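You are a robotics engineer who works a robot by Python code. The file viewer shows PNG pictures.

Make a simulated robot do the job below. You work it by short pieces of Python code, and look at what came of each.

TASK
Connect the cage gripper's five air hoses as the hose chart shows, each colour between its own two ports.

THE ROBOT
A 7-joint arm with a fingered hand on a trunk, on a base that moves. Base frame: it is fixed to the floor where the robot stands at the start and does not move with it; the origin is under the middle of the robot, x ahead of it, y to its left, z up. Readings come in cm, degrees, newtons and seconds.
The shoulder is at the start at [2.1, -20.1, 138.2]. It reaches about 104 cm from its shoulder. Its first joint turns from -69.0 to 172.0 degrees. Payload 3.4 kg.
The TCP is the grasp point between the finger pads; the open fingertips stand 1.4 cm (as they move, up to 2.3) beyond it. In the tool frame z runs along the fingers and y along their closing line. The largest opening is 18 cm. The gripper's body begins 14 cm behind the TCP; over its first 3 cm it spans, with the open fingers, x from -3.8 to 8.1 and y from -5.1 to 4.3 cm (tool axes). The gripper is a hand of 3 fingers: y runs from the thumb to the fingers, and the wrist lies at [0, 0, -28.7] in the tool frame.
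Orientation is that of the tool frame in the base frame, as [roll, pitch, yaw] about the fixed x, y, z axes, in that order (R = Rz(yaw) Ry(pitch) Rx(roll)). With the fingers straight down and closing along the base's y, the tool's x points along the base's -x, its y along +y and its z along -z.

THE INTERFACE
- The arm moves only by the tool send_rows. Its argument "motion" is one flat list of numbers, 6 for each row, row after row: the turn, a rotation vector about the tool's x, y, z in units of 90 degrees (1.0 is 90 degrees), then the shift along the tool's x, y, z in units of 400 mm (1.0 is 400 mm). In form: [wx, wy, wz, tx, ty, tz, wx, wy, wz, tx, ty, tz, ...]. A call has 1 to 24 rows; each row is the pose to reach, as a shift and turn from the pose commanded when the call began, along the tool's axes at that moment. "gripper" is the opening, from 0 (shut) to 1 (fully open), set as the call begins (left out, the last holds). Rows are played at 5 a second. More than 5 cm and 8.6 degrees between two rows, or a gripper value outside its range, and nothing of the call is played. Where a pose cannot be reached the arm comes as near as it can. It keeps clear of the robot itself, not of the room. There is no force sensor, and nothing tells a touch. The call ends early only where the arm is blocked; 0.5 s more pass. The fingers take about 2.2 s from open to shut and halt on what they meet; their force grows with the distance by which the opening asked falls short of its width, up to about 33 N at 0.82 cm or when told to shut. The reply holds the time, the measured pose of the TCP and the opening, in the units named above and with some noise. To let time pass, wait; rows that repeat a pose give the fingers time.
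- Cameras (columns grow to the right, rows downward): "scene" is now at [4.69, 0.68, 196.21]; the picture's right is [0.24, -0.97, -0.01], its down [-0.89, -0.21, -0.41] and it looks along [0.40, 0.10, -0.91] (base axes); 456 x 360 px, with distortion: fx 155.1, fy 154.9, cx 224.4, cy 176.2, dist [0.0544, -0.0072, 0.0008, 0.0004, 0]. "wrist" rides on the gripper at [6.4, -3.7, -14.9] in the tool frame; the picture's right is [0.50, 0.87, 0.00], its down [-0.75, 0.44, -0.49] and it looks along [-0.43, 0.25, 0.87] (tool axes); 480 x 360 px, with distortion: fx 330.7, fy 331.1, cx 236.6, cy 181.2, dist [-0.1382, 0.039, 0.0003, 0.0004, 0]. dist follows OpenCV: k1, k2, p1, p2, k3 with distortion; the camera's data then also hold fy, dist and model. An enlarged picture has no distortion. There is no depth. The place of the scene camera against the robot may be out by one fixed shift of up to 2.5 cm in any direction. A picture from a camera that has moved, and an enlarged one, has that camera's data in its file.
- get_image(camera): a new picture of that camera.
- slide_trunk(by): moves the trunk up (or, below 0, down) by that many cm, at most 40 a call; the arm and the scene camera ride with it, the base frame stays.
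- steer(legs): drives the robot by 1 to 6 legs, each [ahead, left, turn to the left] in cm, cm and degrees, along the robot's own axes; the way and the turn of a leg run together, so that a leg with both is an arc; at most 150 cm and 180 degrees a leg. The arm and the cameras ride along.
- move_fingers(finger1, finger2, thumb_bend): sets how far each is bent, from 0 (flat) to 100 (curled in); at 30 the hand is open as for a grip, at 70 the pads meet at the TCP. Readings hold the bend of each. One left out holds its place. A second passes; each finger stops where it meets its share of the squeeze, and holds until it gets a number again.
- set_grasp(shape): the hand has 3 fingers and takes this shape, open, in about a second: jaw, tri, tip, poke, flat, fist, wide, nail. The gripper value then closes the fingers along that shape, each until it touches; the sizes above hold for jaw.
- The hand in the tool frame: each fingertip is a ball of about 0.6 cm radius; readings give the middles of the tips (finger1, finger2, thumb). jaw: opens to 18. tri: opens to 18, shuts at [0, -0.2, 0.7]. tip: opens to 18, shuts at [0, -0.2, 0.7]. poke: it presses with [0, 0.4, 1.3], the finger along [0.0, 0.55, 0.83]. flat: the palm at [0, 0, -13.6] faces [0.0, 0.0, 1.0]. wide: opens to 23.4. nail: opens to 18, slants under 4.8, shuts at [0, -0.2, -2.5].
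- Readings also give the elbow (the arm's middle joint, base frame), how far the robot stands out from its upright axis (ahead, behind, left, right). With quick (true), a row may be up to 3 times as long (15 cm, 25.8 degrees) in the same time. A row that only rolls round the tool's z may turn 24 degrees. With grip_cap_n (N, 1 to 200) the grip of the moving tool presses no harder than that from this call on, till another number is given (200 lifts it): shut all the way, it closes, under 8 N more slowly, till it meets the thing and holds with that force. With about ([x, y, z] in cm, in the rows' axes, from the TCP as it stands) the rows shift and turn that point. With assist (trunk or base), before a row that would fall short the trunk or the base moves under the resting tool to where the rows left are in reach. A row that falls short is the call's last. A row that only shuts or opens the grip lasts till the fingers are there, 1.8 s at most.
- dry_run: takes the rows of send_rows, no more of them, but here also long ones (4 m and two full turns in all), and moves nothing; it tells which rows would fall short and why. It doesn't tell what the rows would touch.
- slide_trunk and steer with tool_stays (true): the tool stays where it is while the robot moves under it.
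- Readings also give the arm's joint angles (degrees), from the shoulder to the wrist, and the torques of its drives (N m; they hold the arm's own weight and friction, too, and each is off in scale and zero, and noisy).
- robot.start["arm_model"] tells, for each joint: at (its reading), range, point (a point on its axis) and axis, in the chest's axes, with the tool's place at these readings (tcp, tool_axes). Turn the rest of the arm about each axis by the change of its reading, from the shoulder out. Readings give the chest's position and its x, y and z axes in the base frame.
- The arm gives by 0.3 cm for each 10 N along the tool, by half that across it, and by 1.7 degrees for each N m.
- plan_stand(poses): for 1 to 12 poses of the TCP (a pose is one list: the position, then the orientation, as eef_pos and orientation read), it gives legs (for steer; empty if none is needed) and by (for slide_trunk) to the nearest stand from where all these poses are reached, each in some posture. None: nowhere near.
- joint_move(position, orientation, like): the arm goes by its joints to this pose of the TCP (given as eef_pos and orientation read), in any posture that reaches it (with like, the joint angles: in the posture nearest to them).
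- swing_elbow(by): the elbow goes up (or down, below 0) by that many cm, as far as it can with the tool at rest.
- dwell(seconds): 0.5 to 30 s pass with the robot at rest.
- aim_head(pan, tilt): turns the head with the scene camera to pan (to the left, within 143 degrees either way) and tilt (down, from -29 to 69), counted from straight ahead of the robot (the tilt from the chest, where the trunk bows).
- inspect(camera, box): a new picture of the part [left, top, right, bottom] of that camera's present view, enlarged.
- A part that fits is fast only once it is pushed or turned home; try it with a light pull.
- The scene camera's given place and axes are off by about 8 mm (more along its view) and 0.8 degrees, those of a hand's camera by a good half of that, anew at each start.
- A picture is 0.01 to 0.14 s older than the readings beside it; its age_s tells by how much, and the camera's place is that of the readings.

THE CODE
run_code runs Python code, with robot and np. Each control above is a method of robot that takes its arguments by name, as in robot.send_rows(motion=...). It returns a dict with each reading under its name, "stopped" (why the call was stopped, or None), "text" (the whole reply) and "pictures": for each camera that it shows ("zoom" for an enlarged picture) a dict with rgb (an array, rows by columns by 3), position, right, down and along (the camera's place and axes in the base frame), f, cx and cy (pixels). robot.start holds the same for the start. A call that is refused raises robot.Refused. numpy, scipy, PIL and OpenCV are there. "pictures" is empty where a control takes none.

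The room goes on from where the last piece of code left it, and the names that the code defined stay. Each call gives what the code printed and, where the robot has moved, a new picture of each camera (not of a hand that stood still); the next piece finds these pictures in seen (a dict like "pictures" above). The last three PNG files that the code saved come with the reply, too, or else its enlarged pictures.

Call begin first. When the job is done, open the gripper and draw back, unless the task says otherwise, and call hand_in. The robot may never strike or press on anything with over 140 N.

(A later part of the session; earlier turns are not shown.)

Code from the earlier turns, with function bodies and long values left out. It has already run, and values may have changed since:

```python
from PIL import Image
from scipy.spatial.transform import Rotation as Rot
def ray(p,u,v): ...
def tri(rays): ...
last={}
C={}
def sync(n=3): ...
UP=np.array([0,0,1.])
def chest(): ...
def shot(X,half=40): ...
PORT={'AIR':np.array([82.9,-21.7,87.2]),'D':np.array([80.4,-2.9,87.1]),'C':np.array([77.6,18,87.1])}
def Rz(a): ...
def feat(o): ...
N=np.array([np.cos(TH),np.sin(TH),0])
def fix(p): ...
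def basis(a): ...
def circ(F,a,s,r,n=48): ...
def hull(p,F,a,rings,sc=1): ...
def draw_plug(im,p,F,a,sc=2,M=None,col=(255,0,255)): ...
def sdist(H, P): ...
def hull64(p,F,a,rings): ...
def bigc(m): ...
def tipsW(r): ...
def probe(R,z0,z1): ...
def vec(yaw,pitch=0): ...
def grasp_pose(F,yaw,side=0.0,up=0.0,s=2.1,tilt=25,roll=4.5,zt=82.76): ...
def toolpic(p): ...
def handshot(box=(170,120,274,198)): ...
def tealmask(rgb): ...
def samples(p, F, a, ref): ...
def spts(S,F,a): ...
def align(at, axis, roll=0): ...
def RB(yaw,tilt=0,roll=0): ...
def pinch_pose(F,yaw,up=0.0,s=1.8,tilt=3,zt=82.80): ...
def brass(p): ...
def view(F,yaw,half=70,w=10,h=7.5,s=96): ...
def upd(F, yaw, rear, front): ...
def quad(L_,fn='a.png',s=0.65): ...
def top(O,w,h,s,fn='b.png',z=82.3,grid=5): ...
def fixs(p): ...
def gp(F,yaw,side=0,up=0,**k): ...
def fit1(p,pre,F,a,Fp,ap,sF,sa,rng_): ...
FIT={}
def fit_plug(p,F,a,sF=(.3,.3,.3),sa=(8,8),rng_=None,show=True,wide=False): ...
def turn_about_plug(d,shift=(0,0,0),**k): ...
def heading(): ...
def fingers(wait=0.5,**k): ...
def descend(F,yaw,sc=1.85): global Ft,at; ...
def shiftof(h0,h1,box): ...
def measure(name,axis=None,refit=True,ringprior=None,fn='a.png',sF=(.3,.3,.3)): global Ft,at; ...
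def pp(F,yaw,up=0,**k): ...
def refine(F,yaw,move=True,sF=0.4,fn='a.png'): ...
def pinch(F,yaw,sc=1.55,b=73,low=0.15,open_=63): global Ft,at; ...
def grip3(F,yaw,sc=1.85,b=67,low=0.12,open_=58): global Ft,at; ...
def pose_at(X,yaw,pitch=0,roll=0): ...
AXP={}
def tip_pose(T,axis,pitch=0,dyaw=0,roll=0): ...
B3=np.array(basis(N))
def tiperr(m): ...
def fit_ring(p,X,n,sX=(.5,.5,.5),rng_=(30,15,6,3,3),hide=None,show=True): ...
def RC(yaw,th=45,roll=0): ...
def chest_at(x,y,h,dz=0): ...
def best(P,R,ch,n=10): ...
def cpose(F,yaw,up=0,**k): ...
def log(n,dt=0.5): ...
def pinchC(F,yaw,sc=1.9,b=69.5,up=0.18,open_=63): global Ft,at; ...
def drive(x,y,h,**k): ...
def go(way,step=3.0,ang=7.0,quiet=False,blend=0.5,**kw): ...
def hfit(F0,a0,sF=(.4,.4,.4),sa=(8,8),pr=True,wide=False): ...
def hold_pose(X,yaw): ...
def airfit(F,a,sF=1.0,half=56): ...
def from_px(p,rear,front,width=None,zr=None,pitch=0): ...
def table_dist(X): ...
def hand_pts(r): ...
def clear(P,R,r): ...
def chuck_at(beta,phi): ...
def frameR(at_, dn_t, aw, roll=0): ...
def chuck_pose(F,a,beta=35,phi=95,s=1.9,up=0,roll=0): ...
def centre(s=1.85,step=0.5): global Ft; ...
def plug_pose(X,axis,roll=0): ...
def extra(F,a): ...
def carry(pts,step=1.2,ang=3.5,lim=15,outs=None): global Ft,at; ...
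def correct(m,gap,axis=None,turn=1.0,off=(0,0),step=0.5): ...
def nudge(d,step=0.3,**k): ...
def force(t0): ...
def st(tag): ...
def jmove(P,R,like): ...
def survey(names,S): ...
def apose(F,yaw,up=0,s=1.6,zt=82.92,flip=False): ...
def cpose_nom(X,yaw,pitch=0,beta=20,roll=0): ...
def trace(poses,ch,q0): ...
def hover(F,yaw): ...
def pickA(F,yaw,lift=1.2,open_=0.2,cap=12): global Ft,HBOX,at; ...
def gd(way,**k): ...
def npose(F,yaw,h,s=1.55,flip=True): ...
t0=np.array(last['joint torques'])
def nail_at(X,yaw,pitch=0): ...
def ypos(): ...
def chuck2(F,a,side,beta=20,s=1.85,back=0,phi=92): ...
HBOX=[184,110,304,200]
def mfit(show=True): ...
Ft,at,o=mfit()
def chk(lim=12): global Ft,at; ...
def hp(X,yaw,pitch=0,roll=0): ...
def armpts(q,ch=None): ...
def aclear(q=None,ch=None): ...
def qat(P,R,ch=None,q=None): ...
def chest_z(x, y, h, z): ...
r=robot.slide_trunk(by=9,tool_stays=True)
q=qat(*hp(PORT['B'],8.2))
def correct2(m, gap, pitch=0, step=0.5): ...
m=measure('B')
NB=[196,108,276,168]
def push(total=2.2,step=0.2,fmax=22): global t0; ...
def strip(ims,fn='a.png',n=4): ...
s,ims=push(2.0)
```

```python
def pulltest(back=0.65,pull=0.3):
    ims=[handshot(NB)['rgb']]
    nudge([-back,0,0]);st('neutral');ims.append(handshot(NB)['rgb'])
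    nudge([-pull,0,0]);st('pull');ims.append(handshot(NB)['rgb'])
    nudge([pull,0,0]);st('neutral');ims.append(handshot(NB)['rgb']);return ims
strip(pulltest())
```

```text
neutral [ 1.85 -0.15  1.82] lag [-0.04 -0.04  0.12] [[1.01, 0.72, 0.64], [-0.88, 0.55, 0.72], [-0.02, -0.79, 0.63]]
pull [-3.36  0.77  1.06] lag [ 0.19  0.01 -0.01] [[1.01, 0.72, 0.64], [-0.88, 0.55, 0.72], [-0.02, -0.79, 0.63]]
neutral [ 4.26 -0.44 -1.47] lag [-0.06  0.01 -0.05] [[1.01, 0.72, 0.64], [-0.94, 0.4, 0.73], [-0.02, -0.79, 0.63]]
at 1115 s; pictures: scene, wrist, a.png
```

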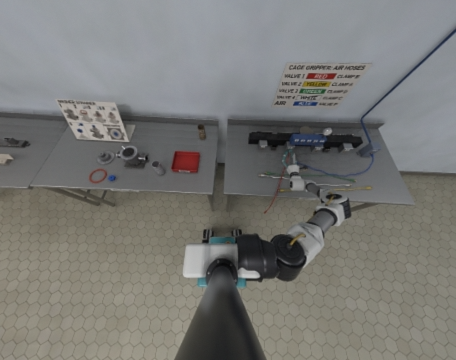

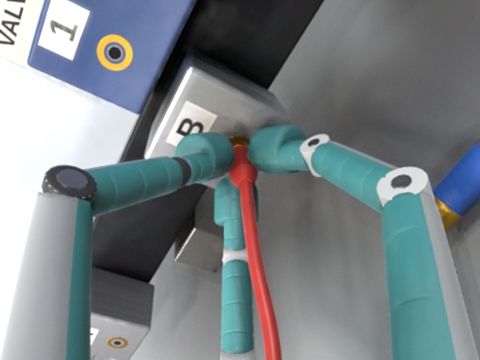

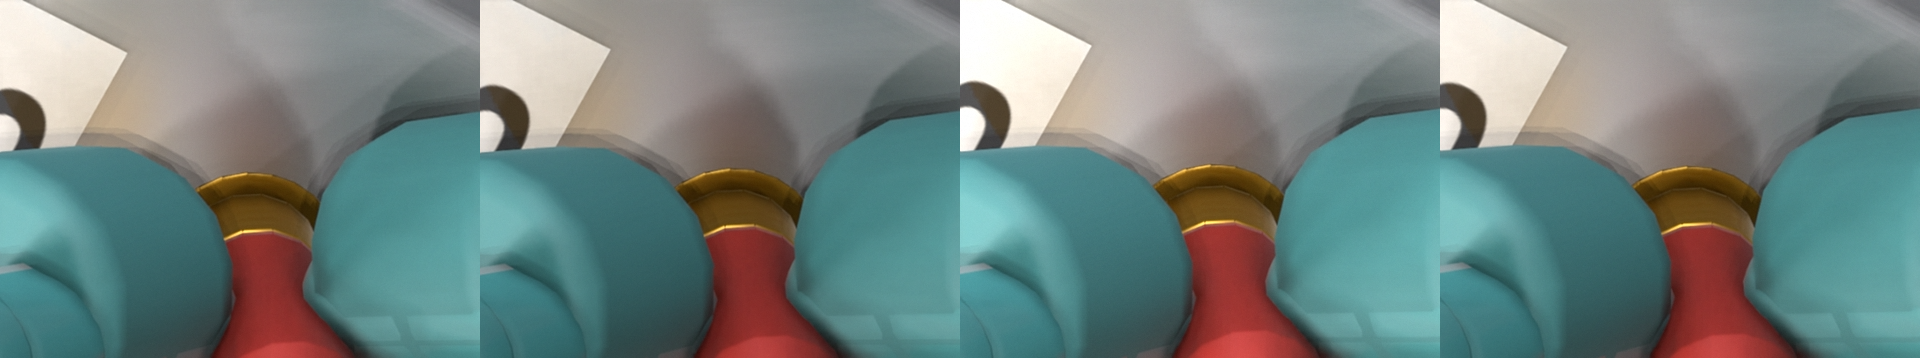

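```python
def release(op=0.17):
    robot.send_rows(motion=[0]*6,gripper=op);robot.dwell(seconds=0.5);i0=handshot(HBOX)['rgb']
    nudge([-1,0,3],step=0.6);robot.dwell(seconds=0.5);i1=robot.get_image(camera='wrist')['pictures']['wrist']['rgb']
    gd((C['p']-N*4+UP*8,C['R']),step=1.2,quiet=True);AXP.clear();return [i0,i1]
ims=release();robot.dwell(seconds=1)
z=shot(PORT['B']-N*1.5,45);strip(ims+[z['rgb']],n=3) if ims[0].shape==ims[1].shape==z['rgb'].shape else quad(ims+[z['rgb']],s=1.2)
zz=top([50,50],70,64,11)
```

```text
at 1123 s; pictures: scene, wrist, a.png, b.png
```

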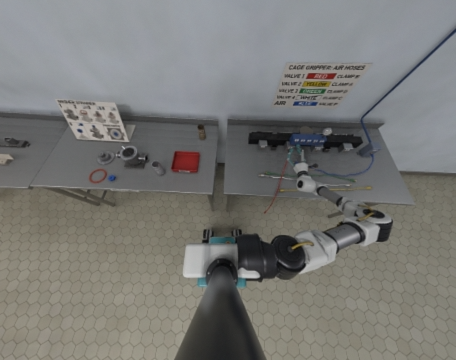

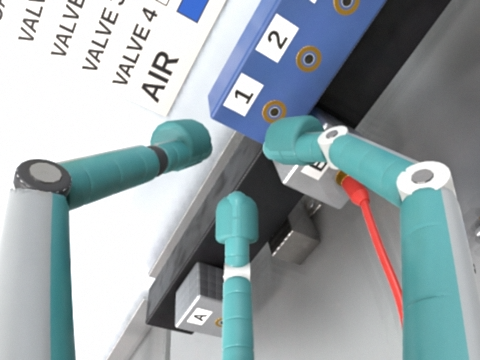

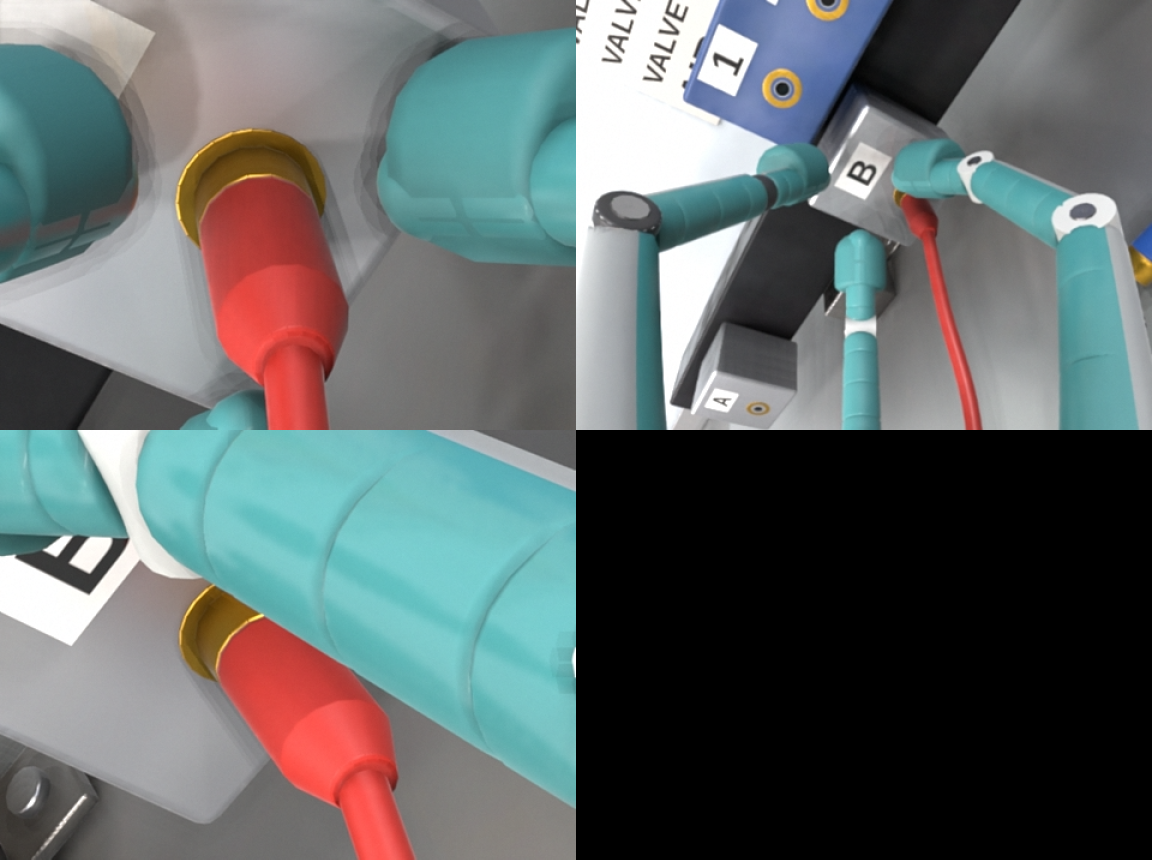

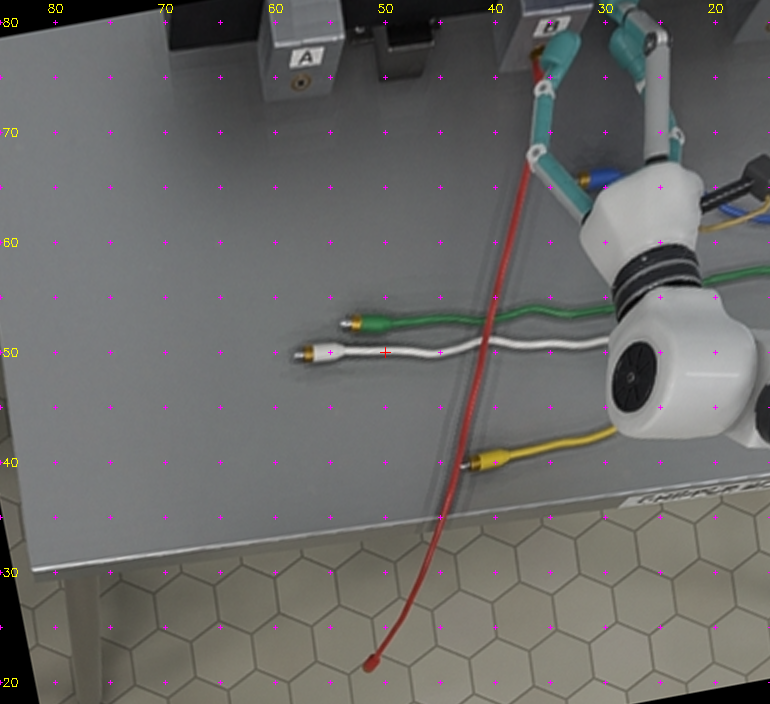

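```python
print(last['joint angles'],last['elbow'])
Fx=np.array([26,47,58.])
g0=chuck2(Fx,-UP,vec(-5),20)
path=[(g0[0]+np.array([-6,0,35]),g0[1]),(g0[0]+np.array([-6,0,5]),g0[1]),g0,cpose_nom([20,50,85],188,-80,10),cpose_nom([28,54,100],250,-58,10),cpose_nom([44,52,104],310,-35,10),cpose_nom([60,40,99],360,-10,10),cpose_nom(PORT['1'],368.2,0,8)]
for bx,by,z_ in[(-20,40,123),(-25,45,123),(-25,35,115),(-20,30,123),(-28,55,123)]:
    ch=chest_z(bx,by,10,z_)
    for q0,_,_ in best(*path[0],ch):
        if q0[5]<0:
            t=trace(path,ch,q0);print(bx,by,z_,t,[aclear(q,ch) for q in t[1]])
```

```text
[70.6, 74.6, -115.9, 82.5, -71.1, -39.4, -13.4] [13.34, 21.61, 126.8]
-25 35 115 (1, [[123, 19, -100, 134, 91, -85, 126], [67, 20, -104, 120, 36, -95, 119], [59, 20, -96, 107, 30, -89, 106], [106, 19, -96, 119, 96, -83, 98], [120, -9, -100, 63, 121, -110, 9], [121, -15, -112, 63, 89, -107, -54], [90, 32, -99, 104, 10, -79, -84], [73, 30, -81, 70, -19, -42, -85]]) [41.4, 18.5, 11.8, 30.5, 41.3, 34.5, 15.2, 6.0]
-20 30 123 (-6, [[108, 8, -104, 131, 80, -85, 136], [48, 11, -100, 105, 24, -94, 113], [41, 9, -90, 91, 18, -86, 100], [91, 11, -98, 114, 84, -83, 104], [108, -16, -99, 61, 114, -107, 14], [106, -23, -110, 56, 82, -108, -49], [78, 24, -101, 99, 2, -83, -79], [62, 23, -81, 65, -29, -45, -78]]) [41.4, 19.0, 12.0, 30.7, 41.9, 34.8, 15.5, 5.9]
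at 1123 s; pictures: none, as the robot has not moved
```

```python
gd((C['p']-N*4+UP*8,C['R']),quiet=True)
drive(-36,58,10)
r=robot.slide_trunk(by=-9,tool_stays=True);last.update(r);sync(1);print(last['joint angles'],last['elbow'],r['chest position'])
w1=[cpose_nom([34,30,106],330,-35,10),cpose_nom([26,38,102],270,-65,10)]
w2=[(g0[0]+np.array([-6,0,35]),g0[1]),(g0[0]+np.array([-6,0,12]),g0[1])]
t=trace([(C['p'],C['R'])]+w1+w2+path[2:5],chest(),last['joint angles']);print(t,[aclear(q) for q in t[1]])
gd(w1);gd(w2[:1]);print(aclear(),last['elbow'])
```

```text
base [-36.32, 57.97, 10.7] None tcp [36.45, 19.39, 106.65]
[79.7, 94.4, -104.2, 106.6, -54.6, -24.3, -38.3] [-22.58, 0.74, 122.55] [-34.48, 57.43, 123.52]
(9, [[63, 94, -88, 105, -58, -24, -33], [88, 64, -85, 126, 44, -100, -84], [115, 46, -108, 103, 98, -99, -27], [91, 58, -95, 135, 66, -88, 92], [51, 51, -86, 119, 33, -78, 88], [40, 39, -76, 93, 28, -66, 76], [83, 48, -90, 114, 81, -87, 67], [109, 16, -109, 74, 107, -103, -8]]) [33.4, 42.2, 46.1, 41.0, 22.9, 11.7, 30.3, 42.2]
at [25.85, 38.87, 104.5] err [-0.15 -0.13  0.05] [-0.21 -0.02 -0.23] w 3.17 q [98.1, 47.5, -88.8, 104.4, 89.3, -108.8, -25.6]
at [19.79, 47.23, 95.55] err [ 0.05  0.21 -0.  ] [0.19 0.08 0.02] w 3.17 q [85.6, 56.7, -91.1, 134.6, 63.1, -89.4, 92.0]
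41.7 [-0.56, 13.17, 122.37]
at 1138 s; pictures: scene, wrist
```

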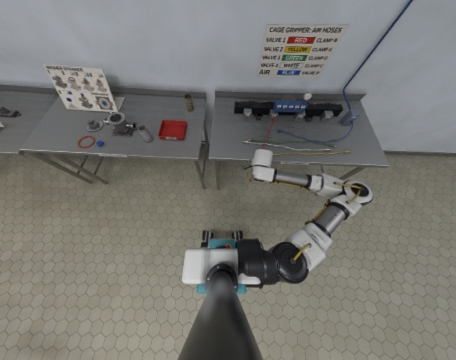

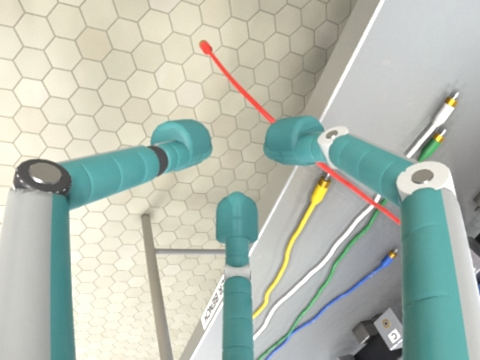

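```python
w=fix(robot.get_image(camera='wrist')['pictures']['wrist'])
d=np.array([21.6,51.3,82.3])-zz['position']
X,e=tri([ray(w,206,47),(zz['position'],d/np.linalg.norm(d))]);print(X,e)
F=X-UP*1.6;side=vec(-12)
P,R=chuck2(F,-UP,side,20);gd((P+np.array([-6,0,7]),R),gripper=0.22);print(aclear(),clear(C['p'],C['R'],2.4))
F,a,o,v=airfit(F,-UP,1.5)
Image.fromarray(o).save('a.png')
```

```text
[26.24 47.15 64.42] [0.44509948820522416, 0.44509948820524126]
at [20.01, 47.24, 72.44] err [0.02 0.04 0.06] [ 0.18 -0.04  0.42] w 4.04 q [64.6, 48.8, -103.5, 116.7, 35.8, -73.8, 103.0]
22.5 10.54797672007931
fit: n 176 inl 167 score 203 sd [0.05 0.04 0.09] [0.24 0.36]
F [27.58 45.97 58.93] head [-34.18 -88.59]
at 1140 s; pictures: scene, wrist, a.png
```

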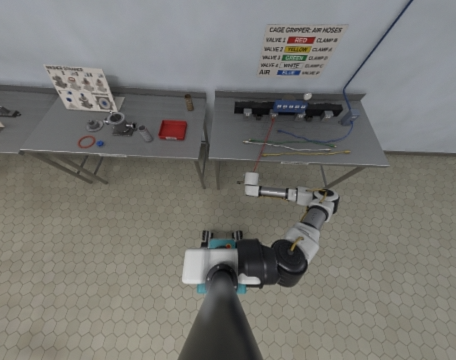

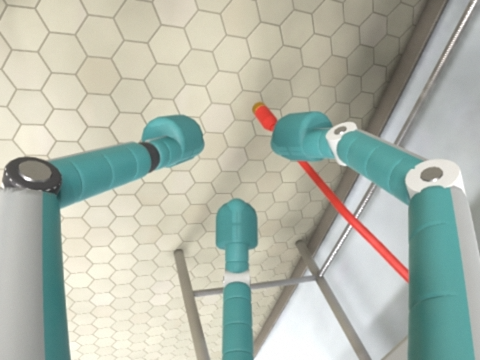

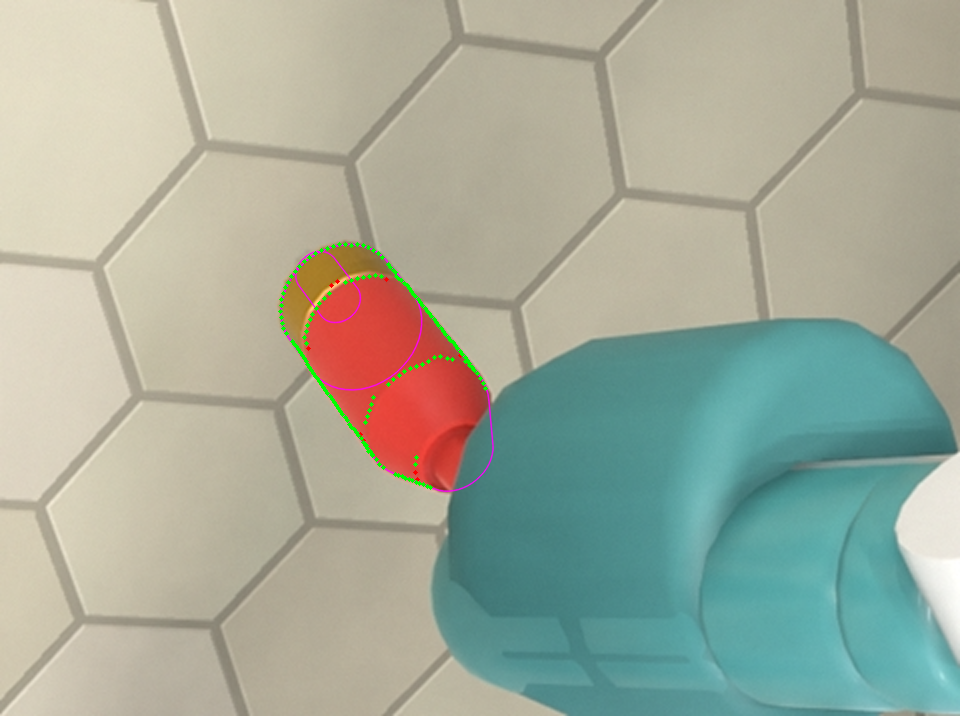

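```python
def around(F,side,beta=20,a=-UP,off=4.5,up=1.0):
    global Ft,at,HBOX
    AXP.clear();outs=[]
    P,R=chuck2(F,a,side,beta);print('clear',round(clear(P,R,2.4),1),aclear(qat(P,R)[0]))
    gd((P-side*off+UP*up,R),step=1,quiet=True)
    F,a,o,v=airfit(F,a,0.6);outs.append(o)
    if FIT['score']<100: quad(outs);raise RuntimeError('fit')
    P,_=chuck2(F,-UP if a[2]<-0.98 else a,side,beta)
    gd((P-side*1.5+UP*0.3,R),step=0.6,quiet=True);robot.dwell(seconds=0.5)
    HBOX=[184,110,304,200]
    Ft,at,o=hfit(C['R'].T@(F-C['p']),C['R'].T@a,wide=True);outs.append(o)
    if FIT['score']<100: quad(outs);raise RuntimeError('fit')
    print(centre());robot.dwell(seconds=0.5)
    Ft,at,o=hfit(Ft,at,wide=True);outs.append(o);return outs
def shut(s=1.85):
    global Ft,at
    print(centre(s))
    robot.send_rows(motion=[0]*6,gripper=0.14);robot.dwell(seconds=0.5)
    robot.send_rows(motion=[0]*6,gripper=0,grip_cap_n=12);log(6)
    AXP.update(on=1);Ft,at,o=mfit(False);print('score',round(FIT['score']),Ft,at);return o
outs=around(F,side);quad(outs)
```

```text
clear 7.9 10.4
fit: n 186 inl 176 score 205 sd [0.03 0.02 0.03] [0.2  0.24]
F [27.51 45.96 59.01] head [-42.35 -89.7 ]
  score 239 Ft [-0.14  0.6   3.14] at [ 0.01 -0.33  0.94] head [-39.57 -89.46] | s [2.48 2.59 1.21] left [ 2.45 -2.14  0.8 ] up [ 0.27 -0.6  -3.7 ] tips [ 2.3   1.27  0.73 -2.37  1.26  0.64 -0.02 -2.57  0.74]
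[-0.15  1.21  0.64]
  score 225 Ft [ 0.03 -0.56  2.55] at [ 0.   -0.33  0.94] head [-46.5  -89.19] | s [2.32 2.41 1.05] left [ 2.04 -2.55  0.4 ] up [ 1.51  0.64 -2.47] tips [ 2.3   1.27  0.73 -2.37  1.26  0.64 -0.02 -2.57  0.74]
at 1147 s; pictures: scene, wrist, a.png
```

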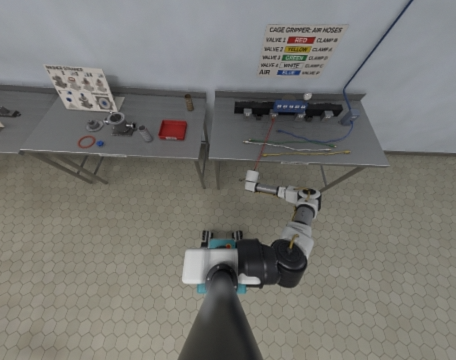

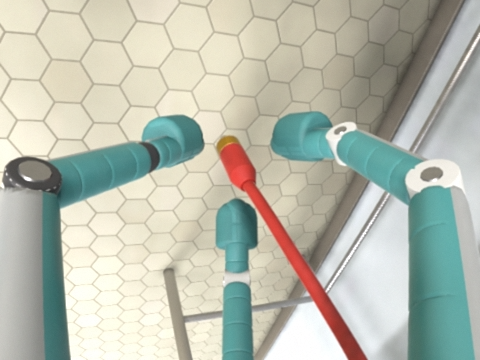

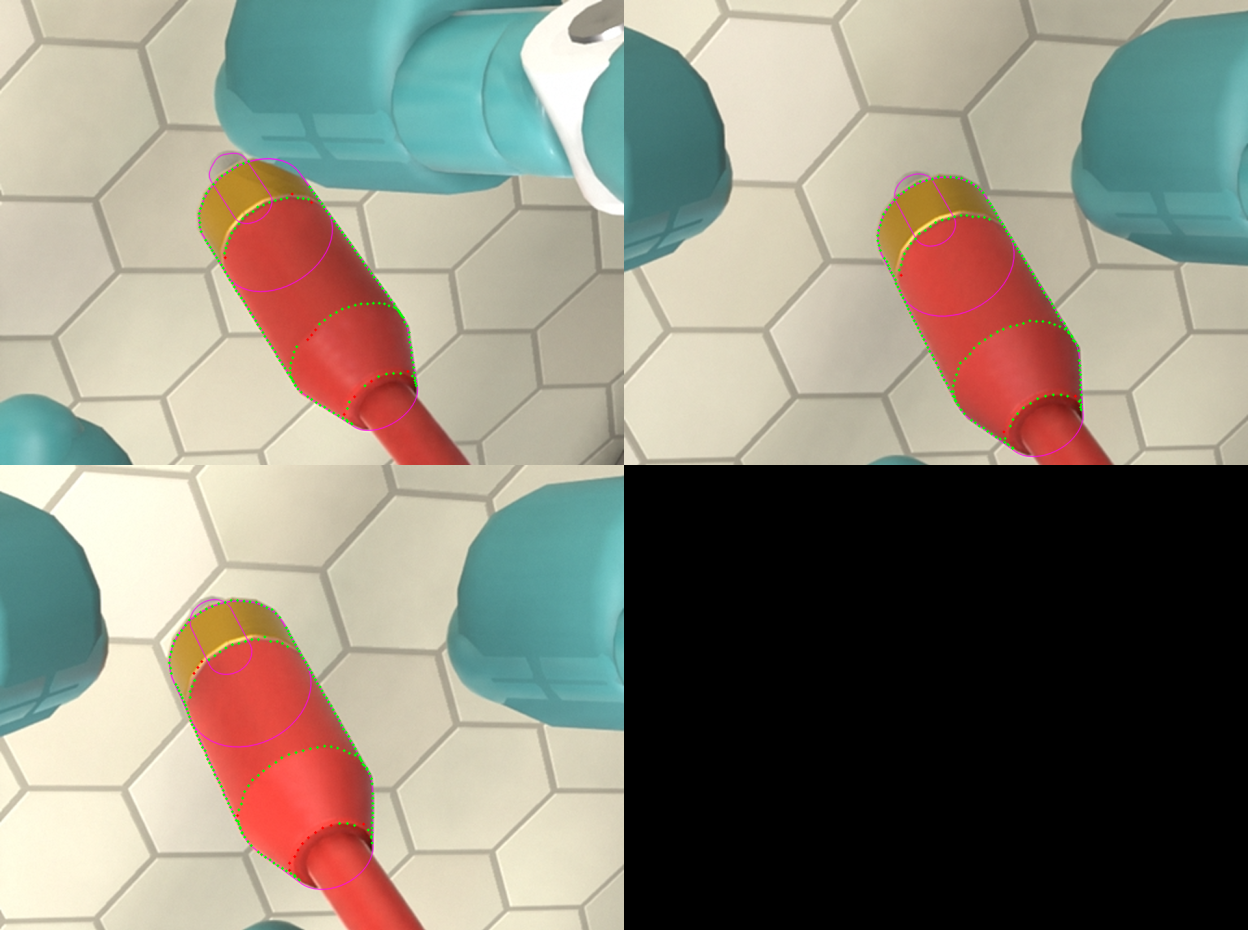

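```python
outs=[shut()]
w1=[hp([21,49,70],180,-85),hp([19,52,86],190,-80)]
gd(w1,step=1.2,ang=4,quiet=True);chk()
w2=[hp([25,56,99],240,-62),hp([33,56,105],275,-48)]
gd(w2,step=1.2,ang=4);chk()
quad(outs)
zz=top([50,50],70,64,11)
```

```text
[0.03 0.05 0.06]
   t 1151.6 [68.0, 68.0, 67.0] [[0.91, 0.61, 0.62], [-0.98, 0.5, 0.7], [0.05, -1.01, 0.62]]
   t 1152.7 [68.0, 68.0, 67.0] [[0.91, 0.61, 0.62], [-0.84, 0.59, 0.75], [0.05, -1.01, 0.62]]
score 115 [-0.   -0.58  2.37] [ 0.01 -0.33  0.94]
  score 111 Ft [ 0.03 -0.56  2.38] at [ 0.04 -0.31  0.95] head [178.76 -81.11] | s [1.92 1.94 1.53] left [ 1.04 -0.68 -0.09] up [ 0.45  0.71 -0.97] tips [ 0.9   0.63  0.72 -0.84  0.59  0.75  0.05 -1.01  0.62]
at [32.93, 57.73, 106.85] err [ 0.12  0.26 -0.1 ] [0.05 0.01 0.21] w 1.34 q [109.4, 12.6, -107.0, 73.2, 96.8, -103.1, -29.0]
  score 111 Ft [ 0.03 -0.57  2.45] at [ 0.05 -0.31  0.95] head [-86.19 -48.14] | s [2.03 2.02 1.6 ] left [-1.01  0.77 -0.09] up [-0.42 -0.58  0.99] tips [ 0.94  0.48  0.6  -0.84  0.59  0.75  0.05 -1.01  0.62]
at 1168 s; pictures: scene, wrist, a.png, b.png
```

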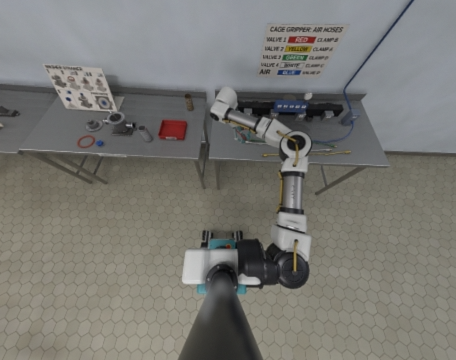

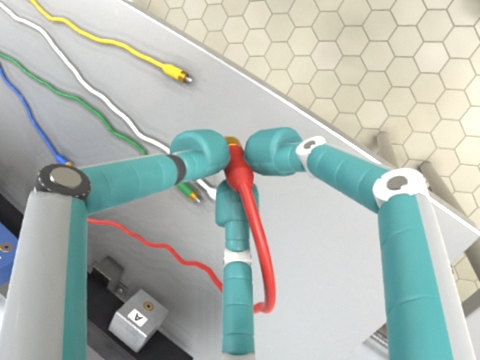

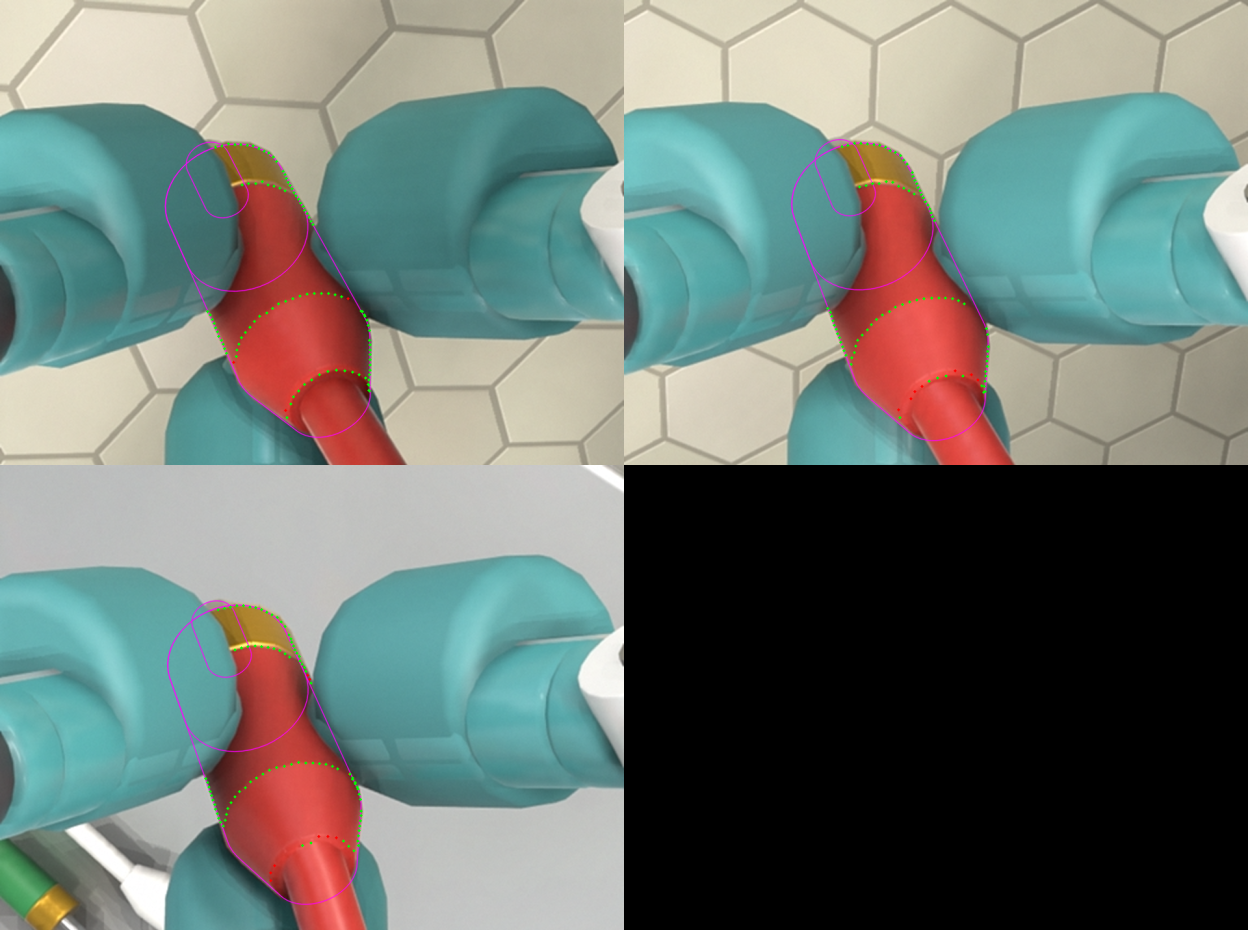

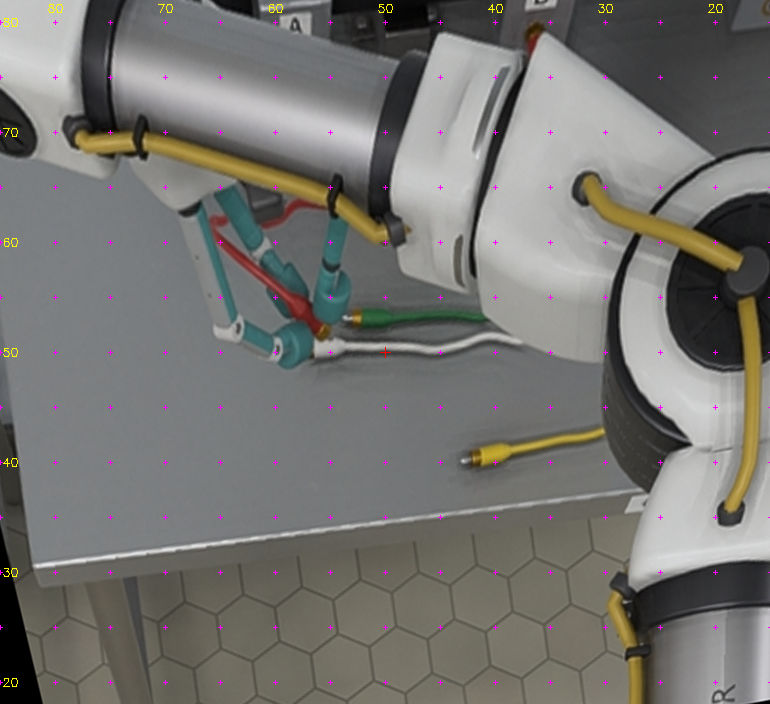

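```python
outs=[]
drive(-20,52,10,tool_stays=True);print(last['joint angles'])
w3=[hp([44,50,106],315,-32),hp([56,41,102],350,-14),hp(PORT['1']-N*7.5+UP*0.5,8.2,0)]
t=trace([(C['p'],C['R'])]+w3+[hp(PORT['1'],8.2)],chest(),last['joint angles']);print(t,[aclear(q) for q in t[1]])
gd(w3[:2],step=1.2,ang=4);chk()
gd(w3[2:],step=1.0,ang=3);chk();print(aclear())
m=measure('1')
zz=top([55,50],64,54,12)
```

```text
base [-19.5, 51.0, 10.4] None tcp [32.91, 57.33, 106.9]
[113.7, 13.3, -101.8, 100.8, 106.9, -104.0, -1.7]
(17, [[119, 12, -109, 101, 111, -98, -5], [119, 21, -117, 114, 81, -96, -37], [82, 53, -98, 121, 17, -82, -80], [55, 59, -79, 94, -17, -34, -81], [58, 49, -77, 77, -14, -26, -85]]) [45.6, 39.6, 24.9, 10.7, 10.1]
at [53.72, 41.18, 102.72] err [ 0.08 -0.14 -0.09] [-0.03  0.1  -0.13] w 1.34 q [102.5, 47.8, -125.6, 121.2, 20.7, -76.4, -64.6]
  score 72 Ft [-0.18 -0.65  2.74] at [ 0.03 -0.31  0.95] head [ -8.81 -13.87] | s [2.25 2.36 1.87] left [-1.01  0.71 -0.2 ] up [-0.48 -0.39  1.21] tips [ 0.77  0.5   0.72 -0.95  0.46  0.65 -0.06 -1.22  0.58]
at [64.29, 34.73, 96.36] err [-0.16 -0.05  0.04] [ 0.26 -0.06 -0.05] w 1.31 q [85.8, 57.3, -121.5, 92.5, -24.9, -37.8, -52.3]
  score 57 Ft [ 0.2  -0.75  2.51] at [ 0.1  -0.3   0.95] head [ 5.5  -0.63] | s [2.11 2.24 1.6 ] left [-0.84  0.87  0.06] up [-0.67 -0.48  0.92] tips [ 0.84  0.52  0.62 -0.88  0.36  0.61 -0.03 -1.16  0.72]
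Traceback (most recent call last):
  File "code145", line 7, in <module>
    gd(w3[2:],step=1.0,ang=3);chk();print(aclear())
                              ~~~^^
  File "code126", line 8, in chk
    quad(outs[-4:]);raise RuntimeError('plug fit lost')
                    ^^^^^^^^^^^^^^^^^^^^^^^^^^^^^^^^^^^
RuntimeError: plug fit lost
at 1184 s; pictures: scene, wrist, a.png
```

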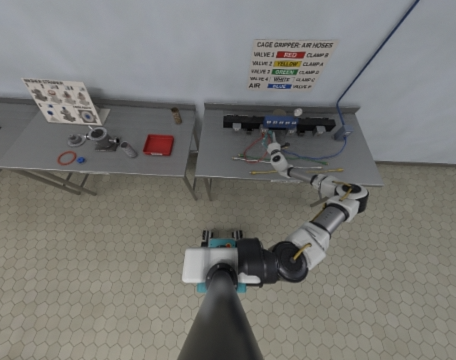

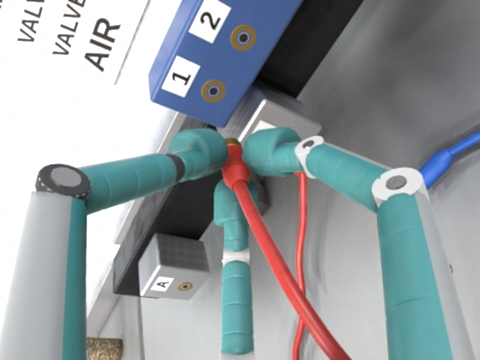

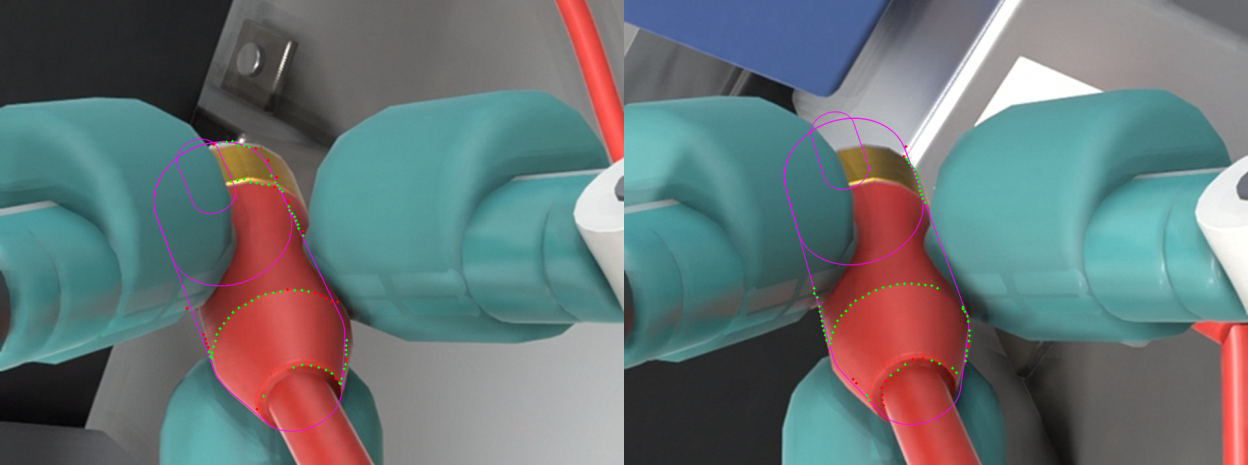

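```python
def mfit(show=True):
    hp_=toolpic(handshot(HBOX));res=[];c=np.array(last['fingertips']).mean(0)
    for by in(-0.08,-0.18,-0.28,-0.38):
        for bx in(-0.1,0,0.1):
            a0=np.array([bx,by,1.]);a0/=np.linalg.norm(a0);F0=c+np.array([0,0,0.05])+a0*1.8
            try: F1,a1,o=fit_plug(hp_,F0,a0,sF=(.4,.4,.4),sa=(8,8),show=False)
            except Exception as e: continue
            res.append((FIT['score'],F1,a1,o))
    res.sort(key=lambda r:-r[0])
    if show:
        for r in res[:5]: print(round(r[0]),r[1],r[2])
    FIT['score']=res[0][0];return res[0][1:]
def chk(lim=14):
    global Ft,at
    last.update(robot.dwell(seconds=0.5))
    F1,a1,o=hfit(Ft,at,wide=not AXP)
    if FIT['score']<95 and AXP:
        s0=FIT['score'];r=mfit(False)
        if FIT['score']>s0: F1,a1,o=r;print('   refit',round(FIT['score']),F1,a1)
        else: FIT['score']=s0
    outs.append(o)
    if FIT['score']<55: quad(outs[-4:]);raise RuntimeError('plug fit lost')
    da=np.degrees(np.arccos(min(1,a1@at)));Ft,at=F1,a1
    if da>lim: quad(outs[-4:]);raise RuntimeError('turned in hand')
Ft,at,o=mfit()
m=measure('1')
zz=top([55,50],64,54,12)
```

```text
118 [ 0.02 -0.46  2.32] [ 0.01 -0.17  0.98]
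118 [ 0.02 -0.46  2.32] [ 0.01 -0.18  0.98]
118 [ 0.02 -0.46  2.32] [ 0.01 -0.18  0.98]
117 [ 0.02 -0.46  2.33] [ 0.01 -0.18  0.98]
117 [ 0.02 -0.46  2.32] [ 0.01 -0.18  0.98]
fit: n 106 inl 101 score 120 sd [0.02 0.01 0.05] [0.2  0.15]
  plug moved in hand [-0. -0.  0.] [-0.01 -0.12 -0.02] tips [[0.84, 0.52, 0.62], [-0.88, 0.36, 0.61], [-0.03, -1.16, 0.72]]
ring: n 144 inl 144 med 0.26 sd [0.01 0.   0.04]
  port - collar (ahead,left,up): ring [ 7.7  -0.14 -0.62]  by map [ 7.76 -0.2  -0.49]  plug dir (left,up) deg [ 2.12 -7.67]  port seen at [74.27 36.36 95.48]
at 1184 s; pictures: scene, wrist, a.png, b.png
```

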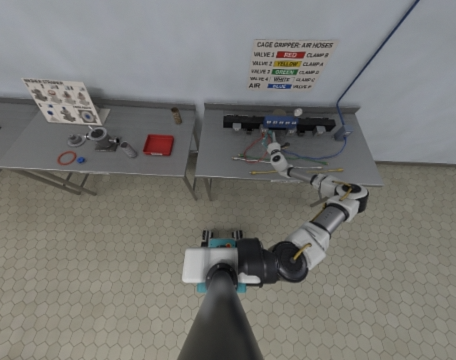

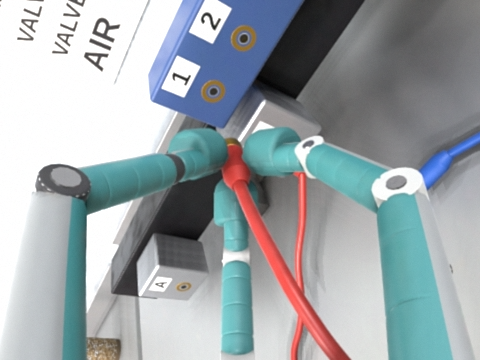

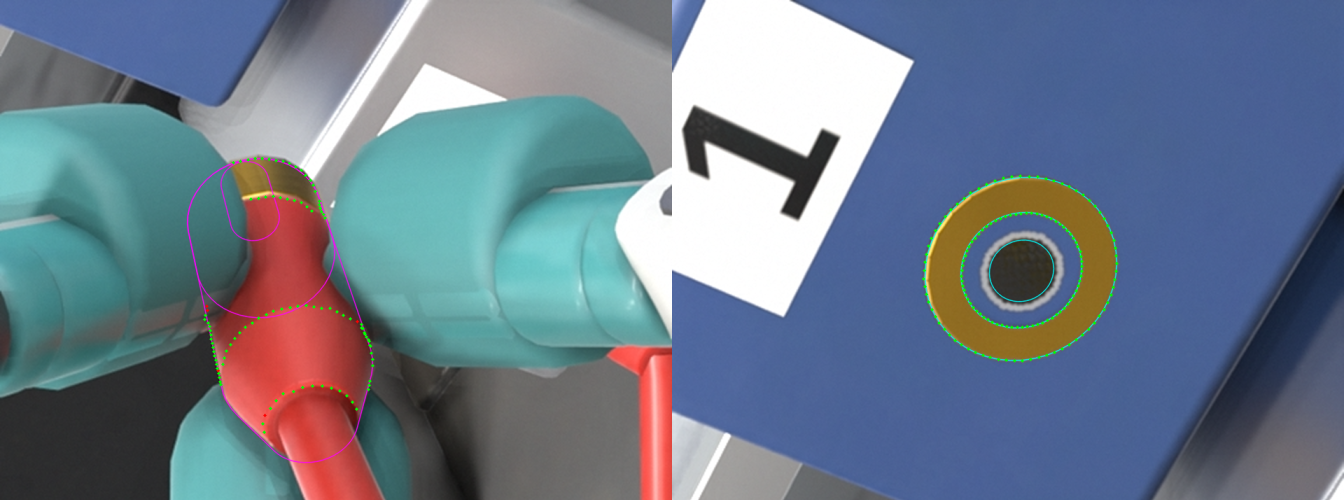

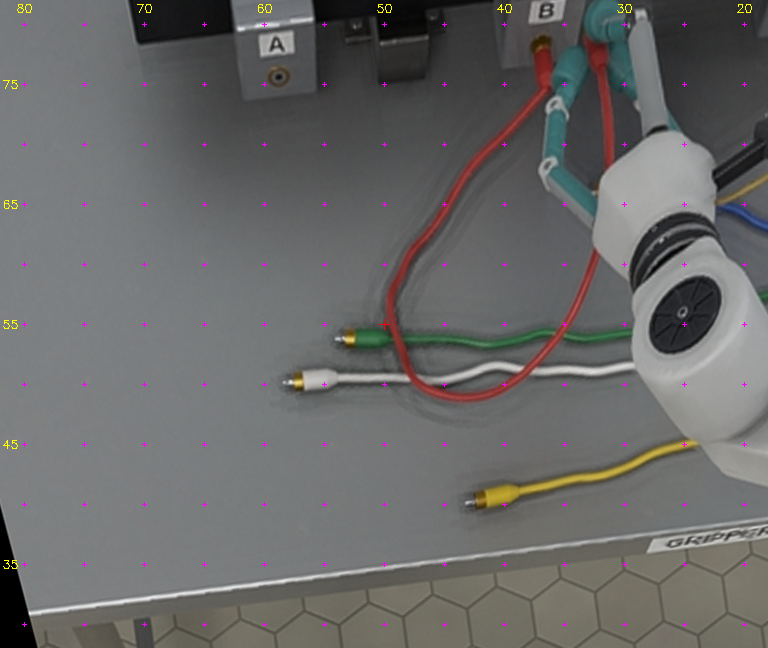

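```python
def meas(name):
    global Ft,at
    try: m=measure(name)
    except RuntimeError: FIT['score']=0;m=None
    if m is None or FIT['score']<85:
        Ft,at,o=mfit(False);print('   refit',round(FIT['score']));m=measure(name)
    return m
correct2(m,5.5);m=meas('1');correct2(m,3.6);m=meas('1');print(tiperr(m));correct2(m,3.5);m=meas('1');print(tiperr(m),aclear(),last['joint angles'])
```

```text
fit: n 98 inl 93 score 105 sd [0.02 0.01 0.04] [0.2  0.16]
  plug moved in hand [-0.02 -0.    0.02] [0.   0.21 0.04] tips [[0.84, 0.52, 0.62], [-0.88, 0.36, 0.61], [-0.03, -1.16, 0.72]]
ring: n 144 inl 144 med 0.25 sd [0.01 0.   0.03]
  port - collar (ahead,left,up): ring [ 5.43 -0.1   0.02]  by map [ 5.39 -0.08  0.1 ]  plug dir (left,up) deg [ 0.18 -0.03]  port seen at [74.38 36.29 95.53]
fit: n 91 inl 85 score 93 sd [0.02 0.01 0.05] [0.2  0.17]
  plug moved in hand [ 0.02 -0.02 -0.04] [ 0.01 -0.48 -0.09] tips [[0.93, 0.35, 0.58], [-0.88, 0.36, 0.61], [0.02, -1.22, 0.59]]
ring: n 128 inl 128 med 0.50 sd [0.01 0.01 0.04]
  port - collar (ahead,left,up): ring [3.64 0.15 0.  ]  by map [3.55 0.16 0.21]  plug dir (left,up) deg [-0.24  0.28]  port seen at [74.44 36.31 95.4 ]
[ 2.72  0.16 -0.  ]
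fit: n 90 inl 83 score 89 sd [0.02 0.01 0.04] [0.2  0.17]
  plug moved in hand [0. 0. 0.] [0.05 0.06 0.01] tips [[0.93, 0.35, 0.58], [-0.88, 0.36, 0.61], [0.02, -1.22, 0.59]]
ring: n 132 inl 132 med 0.50 sd [0.01 0.01 0.03]
  port - collar (ahead,left,up): ring [ 3.5  -0.02 -0.13]  by map [3.42 0.15 0.  ]  plug dir (left,up) deg [ 0.26 -0.24]  port seen at [74.45 36.15 95.48]
[ 2.58 -0.02 -0.13] 8.0 [78.8, 51.0, -116.3, 79.8, -36.0, -39.6, -42.0]
at 1190 s; pictures: scene, wrist, a.png
```

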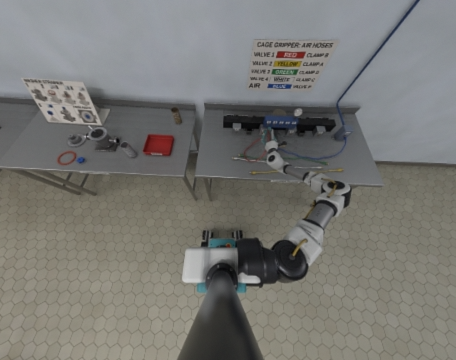

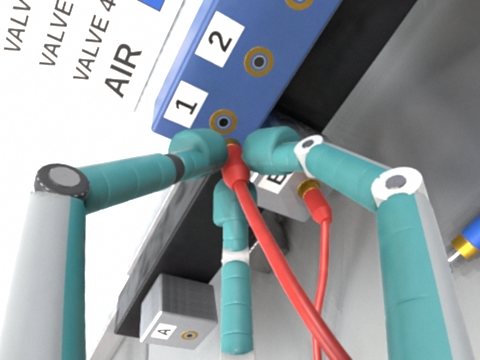

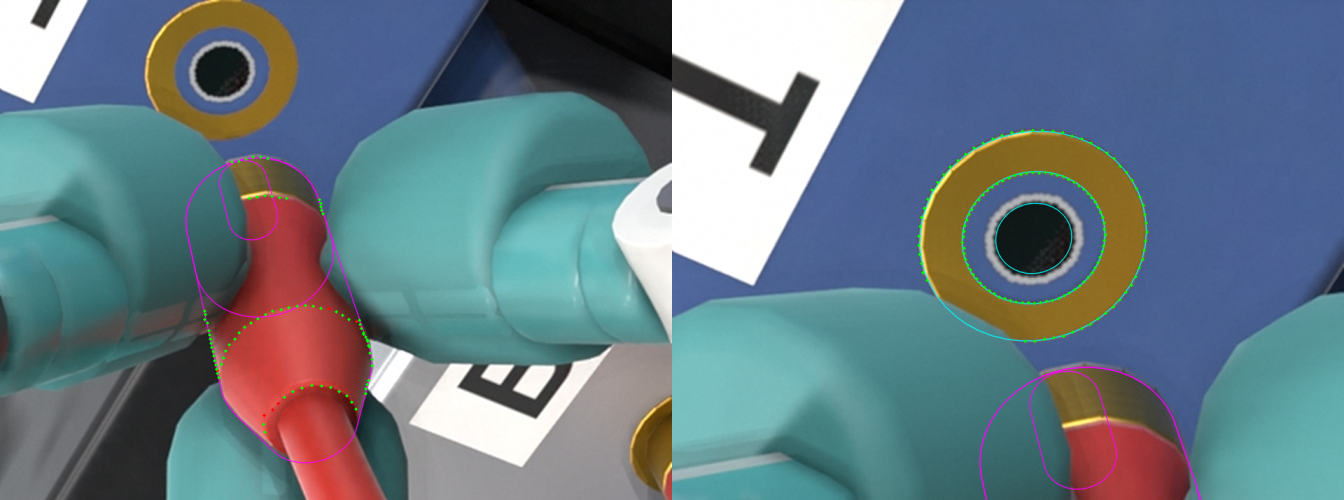

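```python
correct2(m,1.45);m=meas('1');print(tiperr(m))
e=tiperr(m)
if np.hypot(e[1],e[2])>0.12: nudge([0,0.7*e[1],0.7*e[2]]);m=meas('1');print(tiperr(m))
s,ims=push(2.0);strip(ims,'b.png')
```

```text
fit: n 92 inl 87 score 96 sd [0.02 0.01 0.05] [0.2  0.17]
  plug moved in hand [-0.02  0.   -0.01] [-0.25 -0.6  -0.11] tips [[0.72, 0.51, 0.58], [-0.88, 0.36, 0.61], [0.02, -1.22, 0.59]]
ring: n 58 inl 58 med 0.49 sd [0.03 0.02 0.1 ]
  port - collar (ahead,left,up): ring [ 1.1  -0.1   0.12]  by map [1.44 0.06 0.16]  plug dir (left,up) deg [0.01 0.7 ]  port seen at [74.03 36.1  95.57]
[ 0.18 -0.1   0.11]
fit: n 92 inl 86 score 91 sd [0.02 0.01 0.05] [0.22 0.18]
  plug moved in hand [ 0.   -0.01  0.01] [ 0.05 -0.21 -0.04] tips [[0.72, 0.51, 0.58], [-0.88, 0.36, 0.61], [0.02, -1.22, 0.59]]
ring: n 53 inl 53 med 0.49 sd [0.03 0.02 0.11]
  port - collar (ahead,left,up): ring [ 0.98 -0.07  0.14]  by map [1.38 0.12 0.14]  plug dir (left,up) deg [-0.04  0.92]  port seen at [73.97 36.06 95.61]
[ 0.06 -0.07  0.12]
0.20 [-0.6  0.   0.1] lag [ 0.12 -0.07 -0.09] [ 0.9  0.5  0.6 -1.   0.5  0.6  0.  -1.2  0.6]
0.40 [ 1.9 -0.4  0.1] lag [ 0.2  -0.13  0.06] [ 0.9  0.5  0.8 -1.   0.5  0.6  0.  -1.2  0.6]
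0.60 [ 4.9  0.3 -0.4] lag [-0.07 -0.17  0.08] [ 0.9  0.5  0.6 -1.   0.5  0.6  0.  -1.2  0.6]
0.80 [ 6.9  0.1 -0.2] lag [ 0.08 -0.05 -0.01] [ 0.9  0.5  0.6 -1.   0.5  0.6  0.  -1.2  0.6]
1.00 [ 8.   0.2 -0.5] lag [-0.03 -0.05 -0.03] [ 0.9  0.5  0.6 -1.   0.5  0.6  0.  -1.2  0.6]
1.20 [11.4 -0.2 -1.4] lag [-0.34  0.05 -0.11] [ 0.9  0.4  0.6 -1.   0.3  0.6  0.  -1.2  0.6]
1.40 [12.3  0.1 -1.2] lag [-0.43 -0.02 -0.15] [ 0.9  0.4  0.6 -1.   0.3  0.6  0.  -1.2  0.6]
1.60 [11.  -0.3 -0.6] lag [-0.36  0.08 -0.11] [ 0.9  0.4  0.6 -1.   0.3  0.6  0.  -1.2  0.6]
1.80 [10.4 -0.2  0.2] lag [-0.32 -0.02 -0.03] [ 0.9  0.4  0.6 -1.   0.3  0.6  0.  -1.2  0.6]
2.00 [16.8 -0.  -2. ] lag [-0.47 -0.01  0.  ] [ 0.9  0.4  0.6 -1.   0.3  0.6  0.  -1.2  0.6]
at 1204 s; pictures: scene, wrist, a.png, b.png
```

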